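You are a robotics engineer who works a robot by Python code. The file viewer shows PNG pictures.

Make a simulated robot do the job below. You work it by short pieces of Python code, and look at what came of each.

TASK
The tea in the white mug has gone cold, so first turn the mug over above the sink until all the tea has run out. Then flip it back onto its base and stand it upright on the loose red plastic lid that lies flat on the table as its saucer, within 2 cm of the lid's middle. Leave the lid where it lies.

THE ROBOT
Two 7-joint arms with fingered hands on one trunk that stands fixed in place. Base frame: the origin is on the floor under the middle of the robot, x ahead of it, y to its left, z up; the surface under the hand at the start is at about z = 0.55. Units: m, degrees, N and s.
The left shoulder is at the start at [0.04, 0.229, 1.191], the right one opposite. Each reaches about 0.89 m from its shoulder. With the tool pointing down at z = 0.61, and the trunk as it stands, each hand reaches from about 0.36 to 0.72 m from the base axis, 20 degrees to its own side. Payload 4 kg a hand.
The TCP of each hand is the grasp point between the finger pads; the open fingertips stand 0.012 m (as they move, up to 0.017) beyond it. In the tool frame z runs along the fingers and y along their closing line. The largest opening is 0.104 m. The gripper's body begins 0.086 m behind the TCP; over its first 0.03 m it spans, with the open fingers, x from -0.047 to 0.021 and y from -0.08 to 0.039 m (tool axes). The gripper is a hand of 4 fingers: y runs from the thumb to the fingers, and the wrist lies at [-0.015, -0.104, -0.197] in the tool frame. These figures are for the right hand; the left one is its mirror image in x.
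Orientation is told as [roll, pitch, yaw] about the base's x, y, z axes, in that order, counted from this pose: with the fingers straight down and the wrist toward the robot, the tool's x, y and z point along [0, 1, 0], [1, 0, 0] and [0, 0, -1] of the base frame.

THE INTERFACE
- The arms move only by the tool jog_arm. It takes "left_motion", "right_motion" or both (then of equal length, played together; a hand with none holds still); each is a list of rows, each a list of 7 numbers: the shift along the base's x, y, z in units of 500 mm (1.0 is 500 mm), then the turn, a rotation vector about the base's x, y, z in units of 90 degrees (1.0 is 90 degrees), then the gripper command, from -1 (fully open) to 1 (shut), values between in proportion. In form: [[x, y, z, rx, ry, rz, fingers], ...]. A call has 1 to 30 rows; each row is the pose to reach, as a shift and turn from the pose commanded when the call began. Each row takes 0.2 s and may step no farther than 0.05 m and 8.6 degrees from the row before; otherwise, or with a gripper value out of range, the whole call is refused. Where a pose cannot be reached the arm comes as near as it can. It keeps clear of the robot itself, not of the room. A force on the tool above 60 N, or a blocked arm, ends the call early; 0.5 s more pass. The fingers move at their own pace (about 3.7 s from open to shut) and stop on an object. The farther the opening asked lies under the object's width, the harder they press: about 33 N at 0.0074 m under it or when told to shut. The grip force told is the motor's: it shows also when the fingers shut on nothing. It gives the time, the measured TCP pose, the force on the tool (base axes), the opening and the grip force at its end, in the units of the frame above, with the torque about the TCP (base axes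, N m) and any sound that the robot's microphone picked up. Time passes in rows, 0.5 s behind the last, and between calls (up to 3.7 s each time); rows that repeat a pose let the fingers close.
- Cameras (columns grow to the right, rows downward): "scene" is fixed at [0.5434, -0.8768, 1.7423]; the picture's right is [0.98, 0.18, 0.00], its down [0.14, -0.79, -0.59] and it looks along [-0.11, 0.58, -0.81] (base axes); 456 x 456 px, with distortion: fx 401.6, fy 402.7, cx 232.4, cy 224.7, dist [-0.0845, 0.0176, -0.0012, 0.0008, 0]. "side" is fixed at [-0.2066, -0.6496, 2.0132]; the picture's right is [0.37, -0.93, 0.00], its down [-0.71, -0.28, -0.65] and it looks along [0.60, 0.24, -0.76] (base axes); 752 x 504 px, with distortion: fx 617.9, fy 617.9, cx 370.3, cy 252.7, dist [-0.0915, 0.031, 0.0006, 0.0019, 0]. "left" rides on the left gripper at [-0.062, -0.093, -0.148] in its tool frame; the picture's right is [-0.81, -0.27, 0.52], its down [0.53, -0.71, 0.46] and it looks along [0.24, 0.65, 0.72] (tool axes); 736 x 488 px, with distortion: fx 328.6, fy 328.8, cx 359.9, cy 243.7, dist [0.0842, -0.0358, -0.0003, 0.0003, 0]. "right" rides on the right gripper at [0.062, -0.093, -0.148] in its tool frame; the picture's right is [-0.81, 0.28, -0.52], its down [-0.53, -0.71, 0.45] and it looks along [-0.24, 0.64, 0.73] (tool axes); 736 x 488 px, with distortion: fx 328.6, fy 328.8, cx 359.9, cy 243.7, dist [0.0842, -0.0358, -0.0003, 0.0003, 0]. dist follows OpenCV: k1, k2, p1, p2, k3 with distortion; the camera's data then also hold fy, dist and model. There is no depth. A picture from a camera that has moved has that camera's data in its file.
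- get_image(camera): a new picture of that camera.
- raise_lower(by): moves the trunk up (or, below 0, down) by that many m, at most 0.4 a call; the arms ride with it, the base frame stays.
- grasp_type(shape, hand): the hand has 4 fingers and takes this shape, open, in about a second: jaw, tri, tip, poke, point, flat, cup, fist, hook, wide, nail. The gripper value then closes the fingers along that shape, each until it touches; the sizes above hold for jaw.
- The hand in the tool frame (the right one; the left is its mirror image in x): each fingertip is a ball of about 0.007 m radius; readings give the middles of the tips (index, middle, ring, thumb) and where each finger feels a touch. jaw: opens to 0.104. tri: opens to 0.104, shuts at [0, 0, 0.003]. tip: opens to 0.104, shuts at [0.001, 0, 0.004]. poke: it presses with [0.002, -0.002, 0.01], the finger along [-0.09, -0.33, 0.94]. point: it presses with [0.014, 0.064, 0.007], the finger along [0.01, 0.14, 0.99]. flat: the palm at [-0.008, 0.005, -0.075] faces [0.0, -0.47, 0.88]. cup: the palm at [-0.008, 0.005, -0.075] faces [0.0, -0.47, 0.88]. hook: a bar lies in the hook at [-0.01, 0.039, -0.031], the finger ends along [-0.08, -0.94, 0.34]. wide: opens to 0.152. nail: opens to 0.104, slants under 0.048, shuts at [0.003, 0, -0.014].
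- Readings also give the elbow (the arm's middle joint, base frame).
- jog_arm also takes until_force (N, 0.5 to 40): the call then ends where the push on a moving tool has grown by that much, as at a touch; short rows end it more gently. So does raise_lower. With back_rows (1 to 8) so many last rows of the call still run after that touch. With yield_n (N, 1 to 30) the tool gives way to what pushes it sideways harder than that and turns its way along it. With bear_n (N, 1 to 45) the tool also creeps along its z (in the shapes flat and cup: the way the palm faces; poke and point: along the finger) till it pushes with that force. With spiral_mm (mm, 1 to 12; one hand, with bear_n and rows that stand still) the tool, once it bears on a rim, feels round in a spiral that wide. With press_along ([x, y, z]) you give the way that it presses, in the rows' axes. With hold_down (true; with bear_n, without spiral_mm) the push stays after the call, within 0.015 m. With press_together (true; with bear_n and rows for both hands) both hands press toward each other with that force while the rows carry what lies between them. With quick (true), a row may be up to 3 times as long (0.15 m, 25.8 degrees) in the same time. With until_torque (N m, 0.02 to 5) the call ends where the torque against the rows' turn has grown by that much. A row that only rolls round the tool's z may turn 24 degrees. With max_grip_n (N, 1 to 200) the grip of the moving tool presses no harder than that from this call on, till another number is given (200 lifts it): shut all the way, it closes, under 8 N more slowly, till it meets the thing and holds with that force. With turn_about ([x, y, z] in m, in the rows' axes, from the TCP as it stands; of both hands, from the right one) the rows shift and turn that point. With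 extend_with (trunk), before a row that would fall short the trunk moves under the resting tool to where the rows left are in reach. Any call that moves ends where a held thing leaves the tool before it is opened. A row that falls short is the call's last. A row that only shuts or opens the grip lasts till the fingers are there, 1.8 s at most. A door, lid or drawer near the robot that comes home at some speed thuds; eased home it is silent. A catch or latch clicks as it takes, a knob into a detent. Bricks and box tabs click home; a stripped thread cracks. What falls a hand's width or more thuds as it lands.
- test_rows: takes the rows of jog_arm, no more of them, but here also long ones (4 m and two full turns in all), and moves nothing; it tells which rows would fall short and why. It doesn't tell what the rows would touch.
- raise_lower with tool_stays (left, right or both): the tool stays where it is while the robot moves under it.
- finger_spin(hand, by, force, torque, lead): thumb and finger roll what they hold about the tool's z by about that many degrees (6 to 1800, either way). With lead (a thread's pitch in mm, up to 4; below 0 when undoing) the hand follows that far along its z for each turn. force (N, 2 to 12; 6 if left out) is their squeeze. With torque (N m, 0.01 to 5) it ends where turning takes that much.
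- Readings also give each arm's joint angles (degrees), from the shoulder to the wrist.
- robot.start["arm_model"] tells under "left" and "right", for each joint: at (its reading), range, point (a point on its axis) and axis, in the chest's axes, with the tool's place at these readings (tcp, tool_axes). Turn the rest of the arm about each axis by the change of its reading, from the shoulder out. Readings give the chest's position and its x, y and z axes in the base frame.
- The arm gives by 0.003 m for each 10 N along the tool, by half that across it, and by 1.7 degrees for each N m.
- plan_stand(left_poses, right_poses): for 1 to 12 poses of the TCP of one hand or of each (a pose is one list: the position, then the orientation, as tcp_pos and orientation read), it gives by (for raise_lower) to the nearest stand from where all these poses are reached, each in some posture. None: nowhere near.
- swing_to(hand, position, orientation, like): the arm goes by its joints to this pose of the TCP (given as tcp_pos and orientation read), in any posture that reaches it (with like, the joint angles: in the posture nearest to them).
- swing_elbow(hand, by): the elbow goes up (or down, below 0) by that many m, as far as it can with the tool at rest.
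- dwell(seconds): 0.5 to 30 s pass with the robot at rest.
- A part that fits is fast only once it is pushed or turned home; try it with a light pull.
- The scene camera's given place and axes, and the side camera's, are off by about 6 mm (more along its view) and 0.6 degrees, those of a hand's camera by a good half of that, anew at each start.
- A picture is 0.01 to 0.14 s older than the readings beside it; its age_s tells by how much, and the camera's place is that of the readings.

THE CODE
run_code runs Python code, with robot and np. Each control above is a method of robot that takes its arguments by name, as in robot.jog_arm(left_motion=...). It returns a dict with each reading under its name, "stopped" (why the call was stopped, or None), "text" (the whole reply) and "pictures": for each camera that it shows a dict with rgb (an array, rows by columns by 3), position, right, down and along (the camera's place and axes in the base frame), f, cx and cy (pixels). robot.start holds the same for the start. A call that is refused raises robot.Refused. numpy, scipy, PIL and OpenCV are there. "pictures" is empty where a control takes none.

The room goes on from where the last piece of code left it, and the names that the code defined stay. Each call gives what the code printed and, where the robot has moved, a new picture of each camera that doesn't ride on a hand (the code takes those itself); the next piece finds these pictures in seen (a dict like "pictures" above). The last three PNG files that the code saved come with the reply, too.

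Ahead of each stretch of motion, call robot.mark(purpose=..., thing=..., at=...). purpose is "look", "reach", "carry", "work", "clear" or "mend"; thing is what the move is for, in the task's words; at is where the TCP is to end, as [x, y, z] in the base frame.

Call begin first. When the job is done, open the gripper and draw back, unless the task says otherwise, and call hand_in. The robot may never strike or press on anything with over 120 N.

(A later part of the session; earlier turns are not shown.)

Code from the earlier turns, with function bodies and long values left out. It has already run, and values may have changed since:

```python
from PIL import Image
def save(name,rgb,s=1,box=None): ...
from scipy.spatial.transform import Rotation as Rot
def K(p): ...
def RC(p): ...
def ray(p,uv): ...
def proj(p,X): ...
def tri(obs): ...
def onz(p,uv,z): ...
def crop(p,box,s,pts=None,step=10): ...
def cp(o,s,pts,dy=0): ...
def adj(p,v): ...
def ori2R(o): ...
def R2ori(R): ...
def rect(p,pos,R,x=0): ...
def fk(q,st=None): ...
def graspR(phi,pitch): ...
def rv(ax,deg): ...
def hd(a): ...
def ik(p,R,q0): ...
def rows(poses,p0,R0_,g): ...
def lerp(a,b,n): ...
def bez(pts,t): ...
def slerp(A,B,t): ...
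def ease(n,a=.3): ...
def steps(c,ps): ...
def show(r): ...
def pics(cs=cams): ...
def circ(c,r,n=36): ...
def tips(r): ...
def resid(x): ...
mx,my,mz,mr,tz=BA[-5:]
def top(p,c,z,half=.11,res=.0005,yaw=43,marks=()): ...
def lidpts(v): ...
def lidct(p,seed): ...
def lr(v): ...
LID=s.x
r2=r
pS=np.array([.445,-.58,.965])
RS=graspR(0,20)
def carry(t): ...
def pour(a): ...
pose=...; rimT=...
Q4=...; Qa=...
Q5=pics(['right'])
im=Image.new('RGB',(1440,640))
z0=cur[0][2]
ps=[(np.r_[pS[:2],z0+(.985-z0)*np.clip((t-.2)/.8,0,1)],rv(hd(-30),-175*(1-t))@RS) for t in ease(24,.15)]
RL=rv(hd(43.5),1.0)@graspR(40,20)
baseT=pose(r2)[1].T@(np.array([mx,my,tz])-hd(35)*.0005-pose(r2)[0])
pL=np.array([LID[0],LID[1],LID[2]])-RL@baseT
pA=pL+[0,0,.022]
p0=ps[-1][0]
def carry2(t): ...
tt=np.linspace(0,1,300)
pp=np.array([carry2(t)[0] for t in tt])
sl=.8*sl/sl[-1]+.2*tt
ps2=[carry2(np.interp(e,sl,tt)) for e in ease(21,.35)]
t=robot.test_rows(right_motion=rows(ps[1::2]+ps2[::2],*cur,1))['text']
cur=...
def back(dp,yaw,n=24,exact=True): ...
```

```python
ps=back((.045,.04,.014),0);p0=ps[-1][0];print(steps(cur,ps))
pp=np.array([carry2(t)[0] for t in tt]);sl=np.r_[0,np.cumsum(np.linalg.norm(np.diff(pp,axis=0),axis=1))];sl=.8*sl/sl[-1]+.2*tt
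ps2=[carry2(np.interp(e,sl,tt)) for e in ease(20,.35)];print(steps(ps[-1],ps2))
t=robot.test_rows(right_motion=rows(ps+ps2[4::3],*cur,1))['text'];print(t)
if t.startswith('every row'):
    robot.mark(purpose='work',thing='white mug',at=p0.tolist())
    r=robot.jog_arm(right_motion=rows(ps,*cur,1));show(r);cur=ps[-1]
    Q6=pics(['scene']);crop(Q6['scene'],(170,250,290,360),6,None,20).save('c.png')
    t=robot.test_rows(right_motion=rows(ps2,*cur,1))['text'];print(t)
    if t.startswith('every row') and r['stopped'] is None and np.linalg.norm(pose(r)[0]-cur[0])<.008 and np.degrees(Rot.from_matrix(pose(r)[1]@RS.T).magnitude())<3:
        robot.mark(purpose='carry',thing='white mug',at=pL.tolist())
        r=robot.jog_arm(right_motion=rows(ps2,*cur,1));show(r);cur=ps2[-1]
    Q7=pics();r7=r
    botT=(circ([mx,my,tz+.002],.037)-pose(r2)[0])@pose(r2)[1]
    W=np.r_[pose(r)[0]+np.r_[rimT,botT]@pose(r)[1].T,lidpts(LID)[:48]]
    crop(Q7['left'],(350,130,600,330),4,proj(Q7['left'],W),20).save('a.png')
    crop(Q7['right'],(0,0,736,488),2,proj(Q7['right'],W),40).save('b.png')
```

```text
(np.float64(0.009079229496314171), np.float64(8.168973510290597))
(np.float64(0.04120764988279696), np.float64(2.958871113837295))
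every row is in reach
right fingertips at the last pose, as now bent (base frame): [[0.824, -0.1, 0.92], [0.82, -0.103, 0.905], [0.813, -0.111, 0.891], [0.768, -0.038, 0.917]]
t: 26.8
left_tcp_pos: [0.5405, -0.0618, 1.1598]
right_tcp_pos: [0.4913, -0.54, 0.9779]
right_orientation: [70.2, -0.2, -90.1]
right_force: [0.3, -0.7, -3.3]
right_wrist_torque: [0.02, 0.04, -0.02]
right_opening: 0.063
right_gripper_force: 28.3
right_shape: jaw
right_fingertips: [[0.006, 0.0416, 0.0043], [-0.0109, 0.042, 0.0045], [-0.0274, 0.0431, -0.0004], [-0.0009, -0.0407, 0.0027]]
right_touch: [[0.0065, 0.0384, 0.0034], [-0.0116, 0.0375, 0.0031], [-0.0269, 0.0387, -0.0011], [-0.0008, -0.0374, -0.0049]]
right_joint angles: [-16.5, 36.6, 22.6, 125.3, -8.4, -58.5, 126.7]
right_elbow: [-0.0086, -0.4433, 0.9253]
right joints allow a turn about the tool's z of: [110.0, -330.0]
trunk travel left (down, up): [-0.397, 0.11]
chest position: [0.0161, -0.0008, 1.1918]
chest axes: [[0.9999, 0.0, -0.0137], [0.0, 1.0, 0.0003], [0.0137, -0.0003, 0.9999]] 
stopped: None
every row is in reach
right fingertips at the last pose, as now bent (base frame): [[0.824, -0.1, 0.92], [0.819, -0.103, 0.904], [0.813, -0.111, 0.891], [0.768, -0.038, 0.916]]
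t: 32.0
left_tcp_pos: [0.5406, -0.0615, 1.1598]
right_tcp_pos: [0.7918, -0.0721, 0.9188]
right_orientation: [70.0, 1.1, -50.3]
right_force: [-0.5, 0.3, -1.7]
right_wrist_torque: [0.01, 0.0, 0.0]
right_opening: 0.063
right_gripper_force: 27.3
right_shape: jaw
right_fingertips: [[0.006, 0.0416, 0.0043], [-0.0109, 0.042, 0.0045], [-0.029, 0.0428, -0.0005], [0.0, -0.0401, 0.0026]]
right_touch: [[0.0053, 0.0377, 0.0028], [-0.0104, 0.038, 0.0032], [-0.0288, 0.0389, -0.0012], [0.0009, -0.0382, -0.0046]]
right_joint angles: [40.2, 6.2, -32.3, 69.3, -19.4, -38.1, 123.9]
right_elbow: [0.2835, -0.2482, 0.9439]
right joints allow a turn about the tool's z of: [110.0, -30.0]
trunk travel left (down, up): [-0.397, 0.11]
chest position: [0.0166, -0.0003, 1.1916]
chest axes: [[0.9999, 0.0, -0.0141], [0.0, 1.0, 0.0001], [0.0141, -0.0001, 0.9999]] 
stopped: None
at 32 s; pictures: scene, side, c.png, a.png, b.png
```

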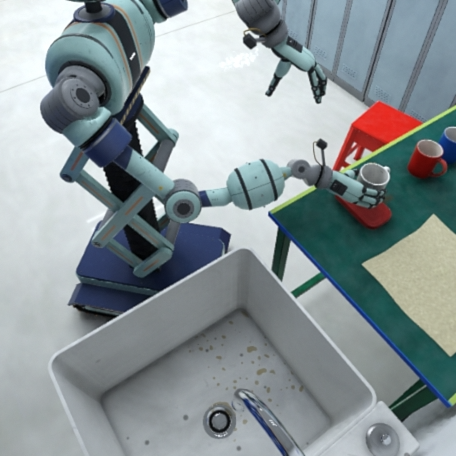

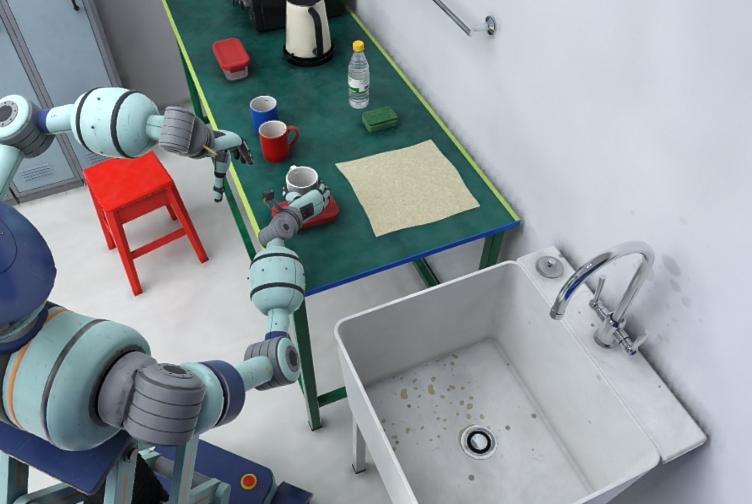

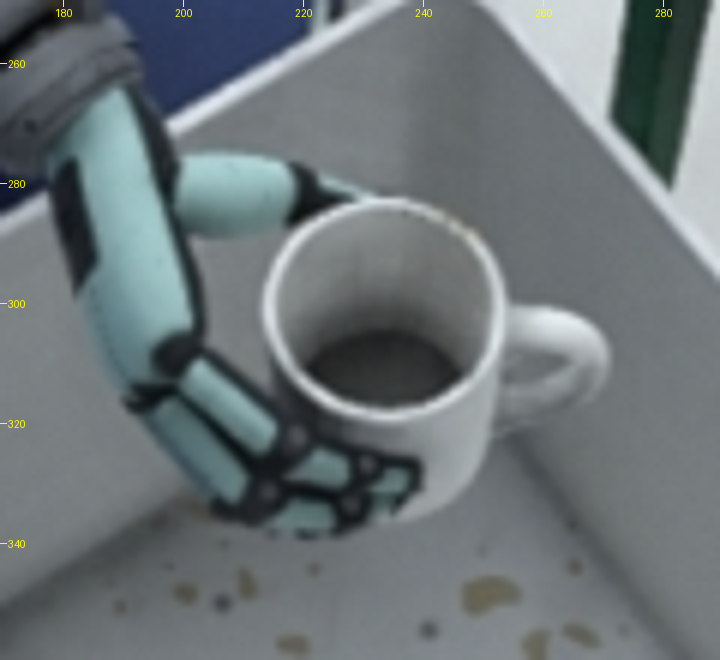

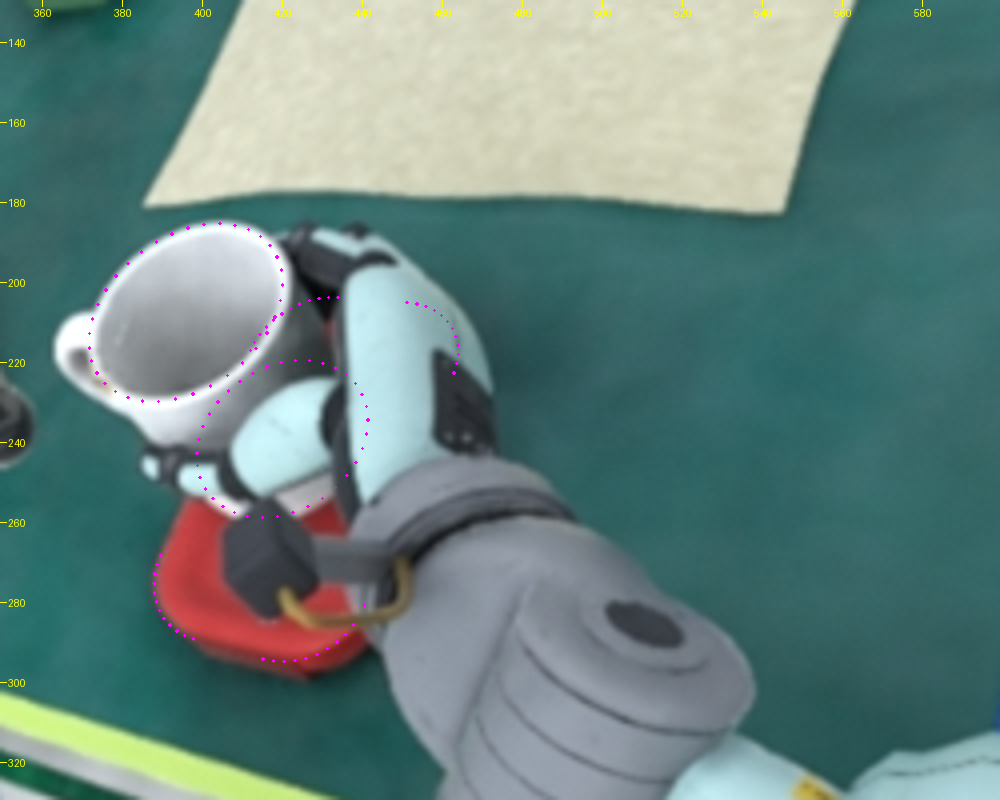

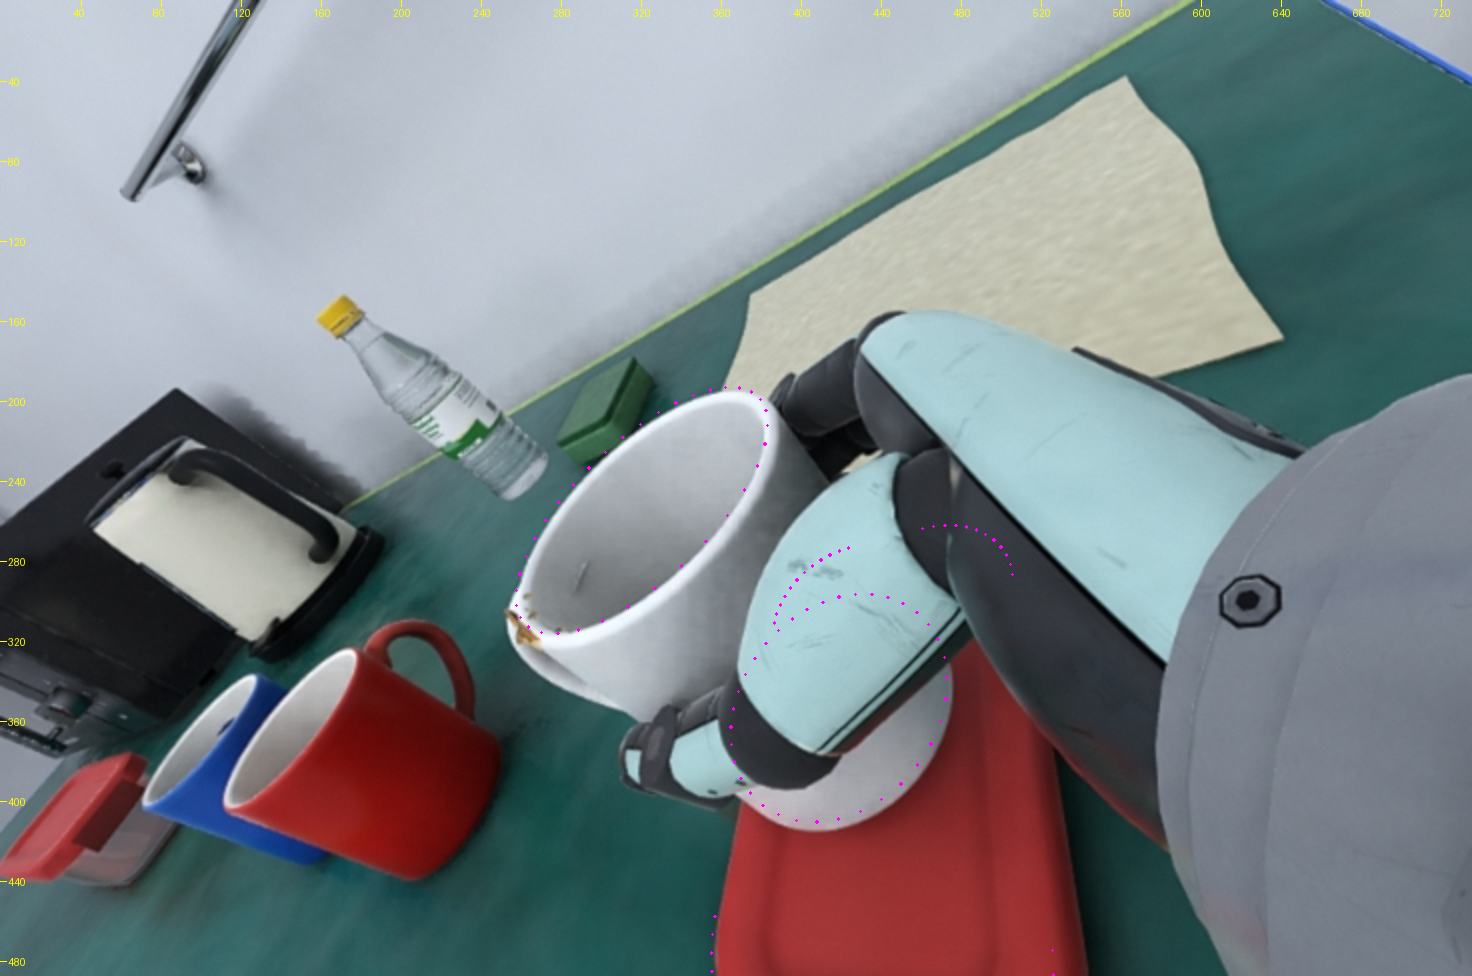

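```python
dz=np.cumsum([.004,.005,.005,.004,.003,.002,.002,.002,.002,.002])
ps=[(cur[0]-[0,0,d],RL) for d in dz]
robot.mark(purpose='carry',thing='white mug',at=pL.tolist())
r=robot.jog_arm(right_motion=rows(ps,*cur,1),until_force=3.5);show(r);r8=r
Q8=pics()
W=np.r_[pose(r)[0]+np.r_[rimT,botT]@pose(r)[1].T,lidpts(LID)[:48]]
crop(Q8['scene'],(310,140,410,240),8,None,20).save('a.png')
crop(Q8['right'],(0,0,736,488),2,proj(Q8['right'],W),40).save('b.png')
```

```text
t: 34.2
left_tcp_pos: [0.5418, -0.061, 1.1588]
right_tcp_pos: [0.792, -0.0714, 0.8937]
right_orientation: [69.7, 1.3, -50.2]
right_force: [0.4, -0.9, -1.5]
right_wrist_torque: [0.07, 0.02, 0.01]
right_opening: 0.063
right_gripper_force: 27.7
right_shape: jaw
right_fingertips: [[0.006, 0.0416, 0.0043], [-0.0109, 0.042, 0.0045], [-0.0274, 0.0431, 0.0], [0.0012, -0.0412, 0.0028]]
right_touch: [[0.0063, 0.038, 0.0027], [-0.0111, 0.0384, 0.0028], [-0.0269, 0.039, -0.0009], [0.0007, -0.037, -0.0046]]
right_joint angles: [39.0, 4.9, -31.1, 65.9, -22.5, -34.5, 125.4]
right_elbow: [0.2774, -0.242, 0.94]
right joints allow a turn about the tool's z of: [100.0, -20.0]
trunk travel left (down, up): [-0.397, 0.11]
chest position: [0.0165, -0.0002, 1.1916]
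chest axes: [[0.9999, 0.0, -0.0141], [0.0, 1.0, 0.0], [0.0141, 0.0, 0.9999]]
stopped in row 9 (right hand): the force on the tool changed by as much as was asked; the commanded pose now lies on the row's line, as far along as the tool got 
stopped: stopped in row 9 (right hand): the force on the tool changed by as much as was asked; the commanded pose now lies on the row's line, as far along as the tool got
at 34 s; pictures: scene, side, a.png, b.png
```

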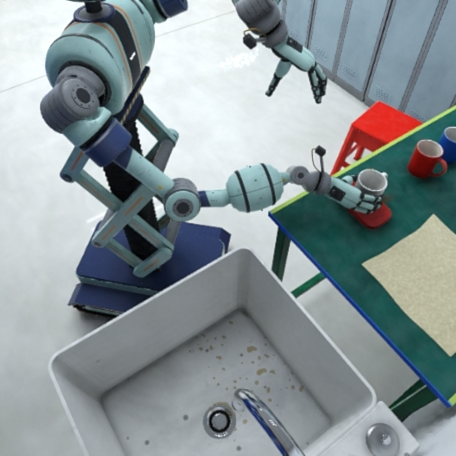

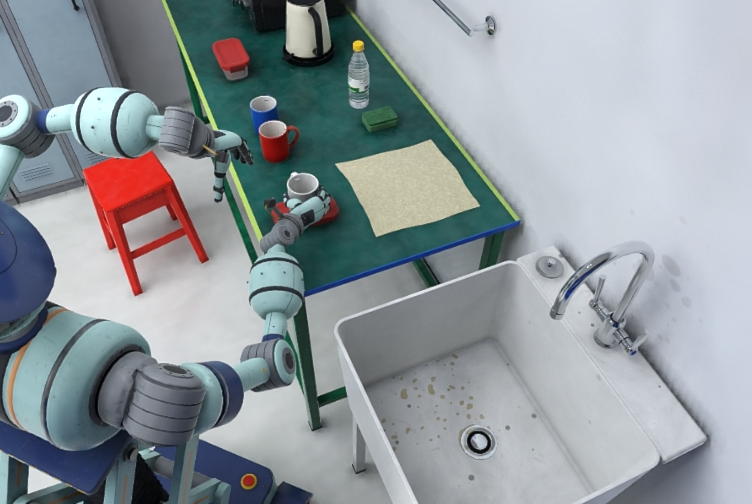

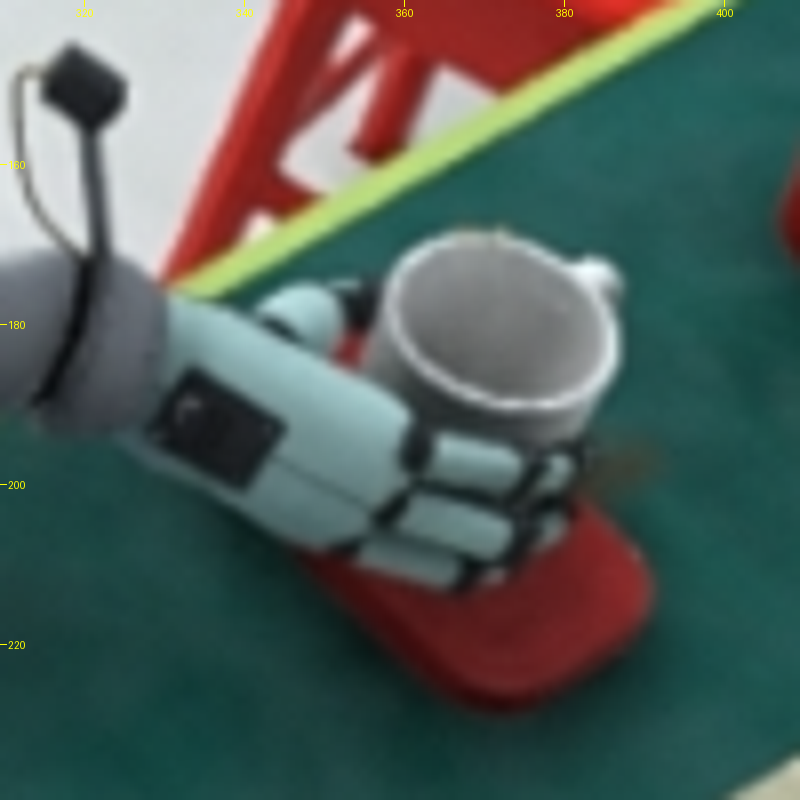

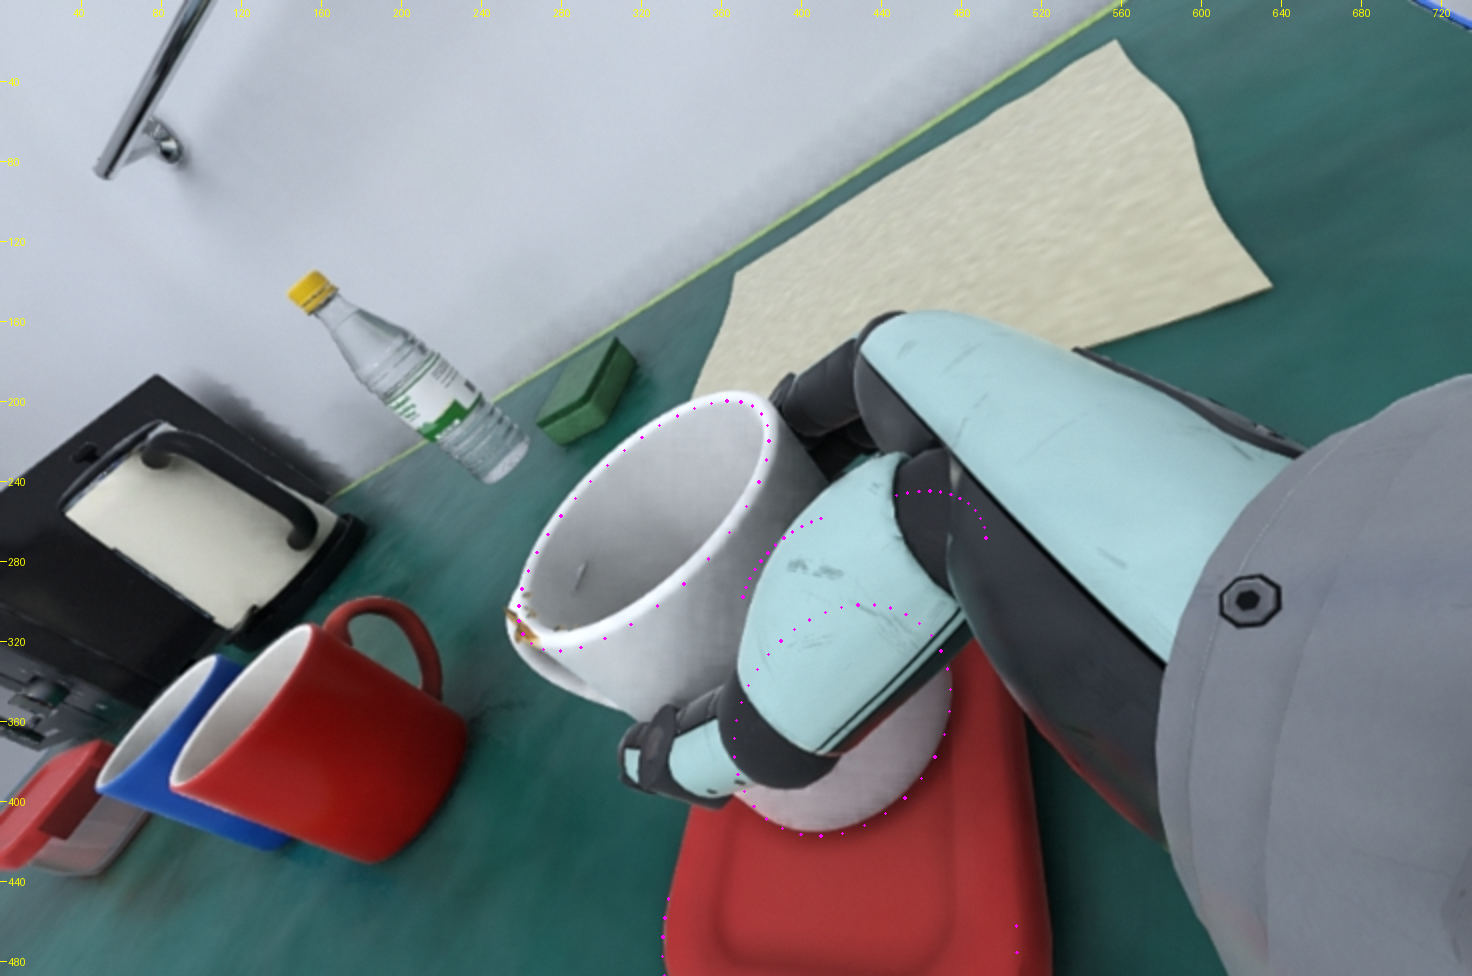

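```python
cur=(pose(r8)[0],RL)
pE=cur[0]-RL[:,2]*.14+[0,0,.005]
robot.mark(purpose='clear',thing='white mug',at=pE.tolist())
r=robot.jog_arm(right_motion=[[0,0,0,0,0,0,-1]]);show(r)
if r['right_opening']>.098 and not r.get('right_touch'):
    ps=[(cur[0]+(pE-cur[0])*t,RL) for t in ease(9,.45)]
    r=robot.jog_arm(right_motion=rows(ps,*cur,-1));show(r);cur=ps[-1]
Q9=pics();r9=r
n=rv(hd(43.5),1.5)@np.array([0,0,1.])
W=np.r_[circ(LID[:3]+n*.093,mr),lidpts(LID)[:48]]
crop(Q9['left'],(340,160,500,320),6,proj(Q9['left'],W),20).save('a.png')
crop(Q9['right'],(160,220,440,488),4,proj(Q9['right'],W),20).save('b.png')
a=crop(Q9['scene'],(320,155,410,240),8,proj(Q9['scene'],W));b=crop(Q9['side'],(260,160,350,245),8,proj(Q9['side'],W))
im=Image.new('RGB',(1440,680));im.paste(a,(0,0));im.paste(b,(720,0));im.save('c.png')
```

```text
t: 37.7
left_tcp_pos: [0.5415, -0.0608, 1.1591]
right_tcp_pos: [0.7918, -0.0712, 0.8939]
right_orientation: [69.9, 1.2, -50.2]
right_force: [-0.4, 0.7, 0.8]
right_mean force: [0.17, -0.55, -0.04]
right_wrist_torque: [-0.01, 0.02, -0.01]
right_opening: 0.1016
right_gripper_force: 0.1
right_shape: jaw
right_fingertips: [[0.0056, 0.0589, 0.0032], [-0.0111, 0.0591, 0.0042], [-0.0286, 0.0593, 0.0001], [-0.0006, -0.0598, 0.0019]]
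right_joint angles: [39.0, 4.8, -31.0, 65.8, -22.7, -34.4, 125.5]
right_elbow: [0.2771, -0.2403, 0.9398]
right joints allow a turn about the tool's z of: [100.0, -20.0]
trunk travel left (down, up): [-0.397, 0.11]
chest position: [0.0162, -0.0002, 1.1916]
chest axes: [[0.9999, 0.0, -0.0138], [0.0, 1.0, 0.0], [0.0138, 0.0, 0.9999]] 
stopped: None
t: 40.4
left_tcp_pos: [0.5414, -0.0608, 1.1591]
right_tcp_pos: [0.6931, -0.1563, 0.9467]
right_orientation: [69.9, 1.1, -50.2]
right_force: [-0.4, 1.2, -0.5]
right_wrist_torque: [-0.01, -0.01, 0.05]
right_opening: 0.1012
right_gripper_force: 0.1
right_shape: jaw
right_fingertips: [[0.0054, 0.0581, 0.0025], [-0.0111, 0.0591, 0.0042], [-0.0286, 0.0593, 0.0001], [-0.0006, -0.0598, 0.0019]]
right_joint angles: [25.9, 22.8, -28.3, 101.6, -8.2, -49.4, 118.5]
right_elbow: [0.2052, -0.348, 0.9107]
right joints allow a turn about the tool's z of: [200.0, -330.0]
trunk travel left (down, up): [-0.397, 0.11]
chest position: [0.0159, -0.0, 1.1915]
chest axes: [[0.9999, 0.0, -0.0136], [0.0, 1.0, 0.0], [0.0136, 0.0, 0.9999]] 
stopped: None
at 40 s; pictures: scene, side, a.png, b.png, c.png
```

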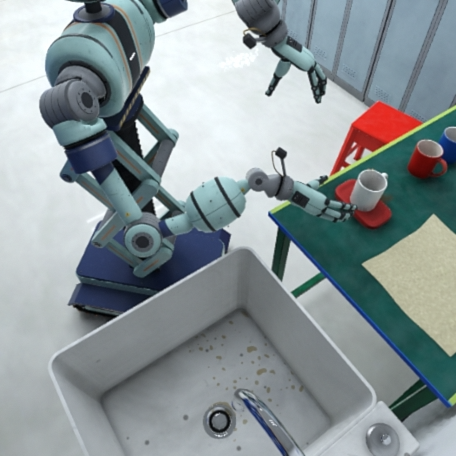

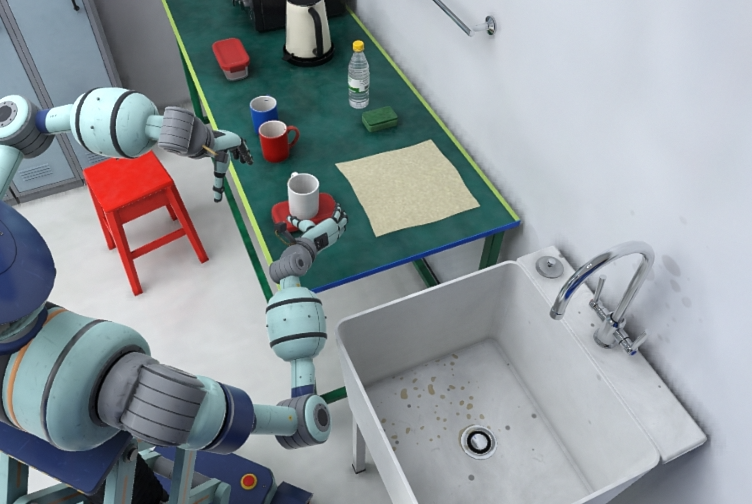

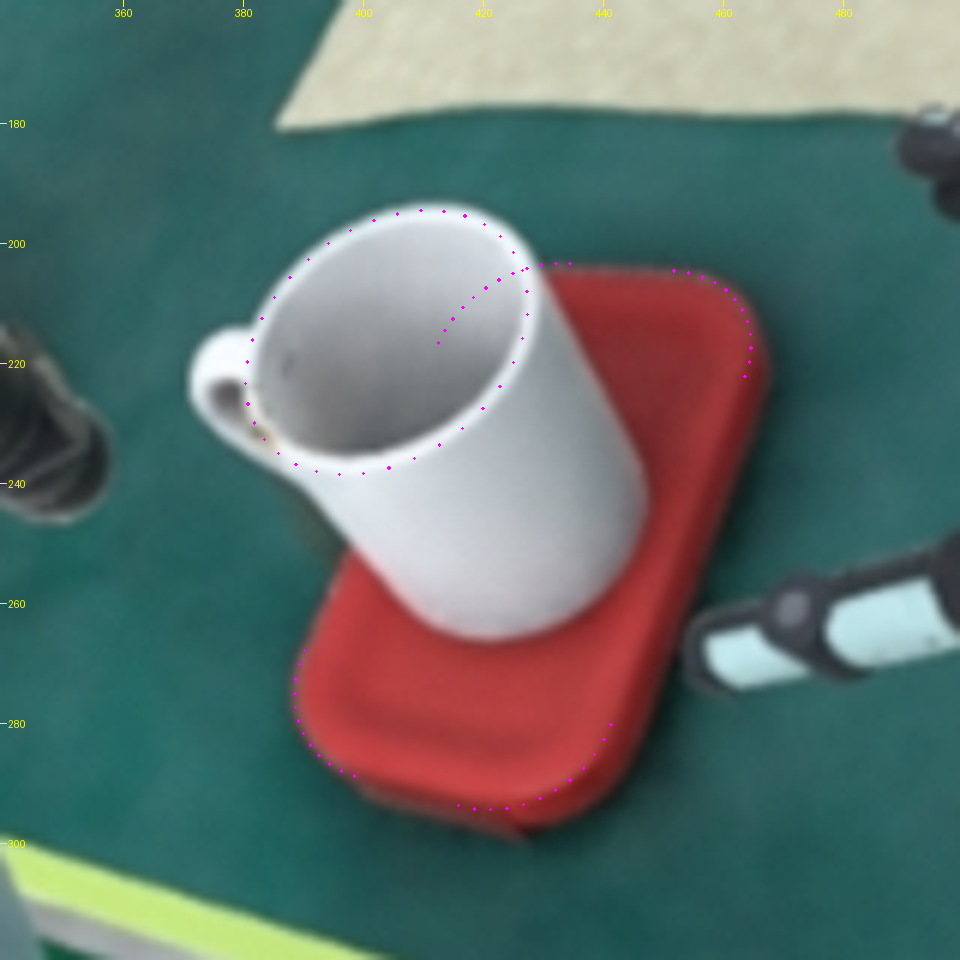

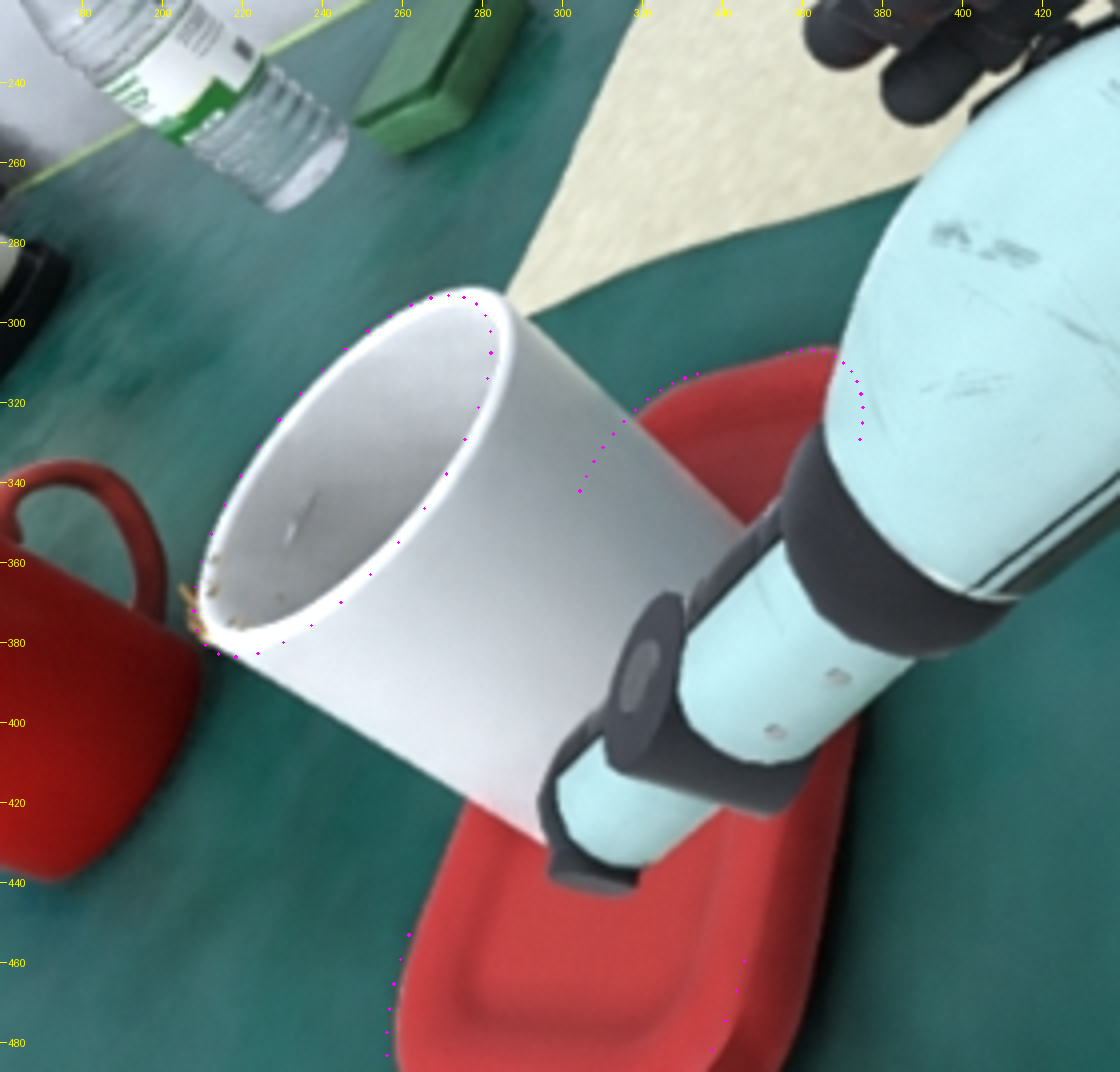

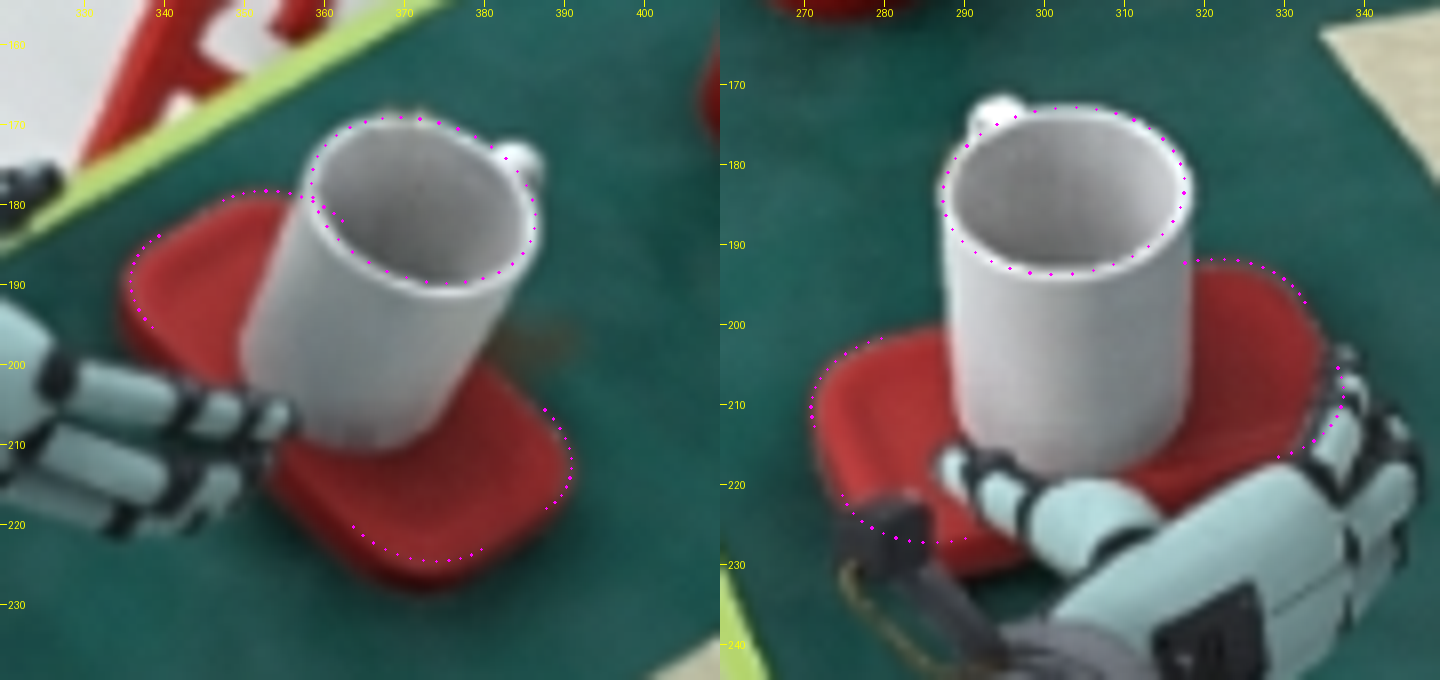

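Request:
hand_in()

```text
Handed in.
```

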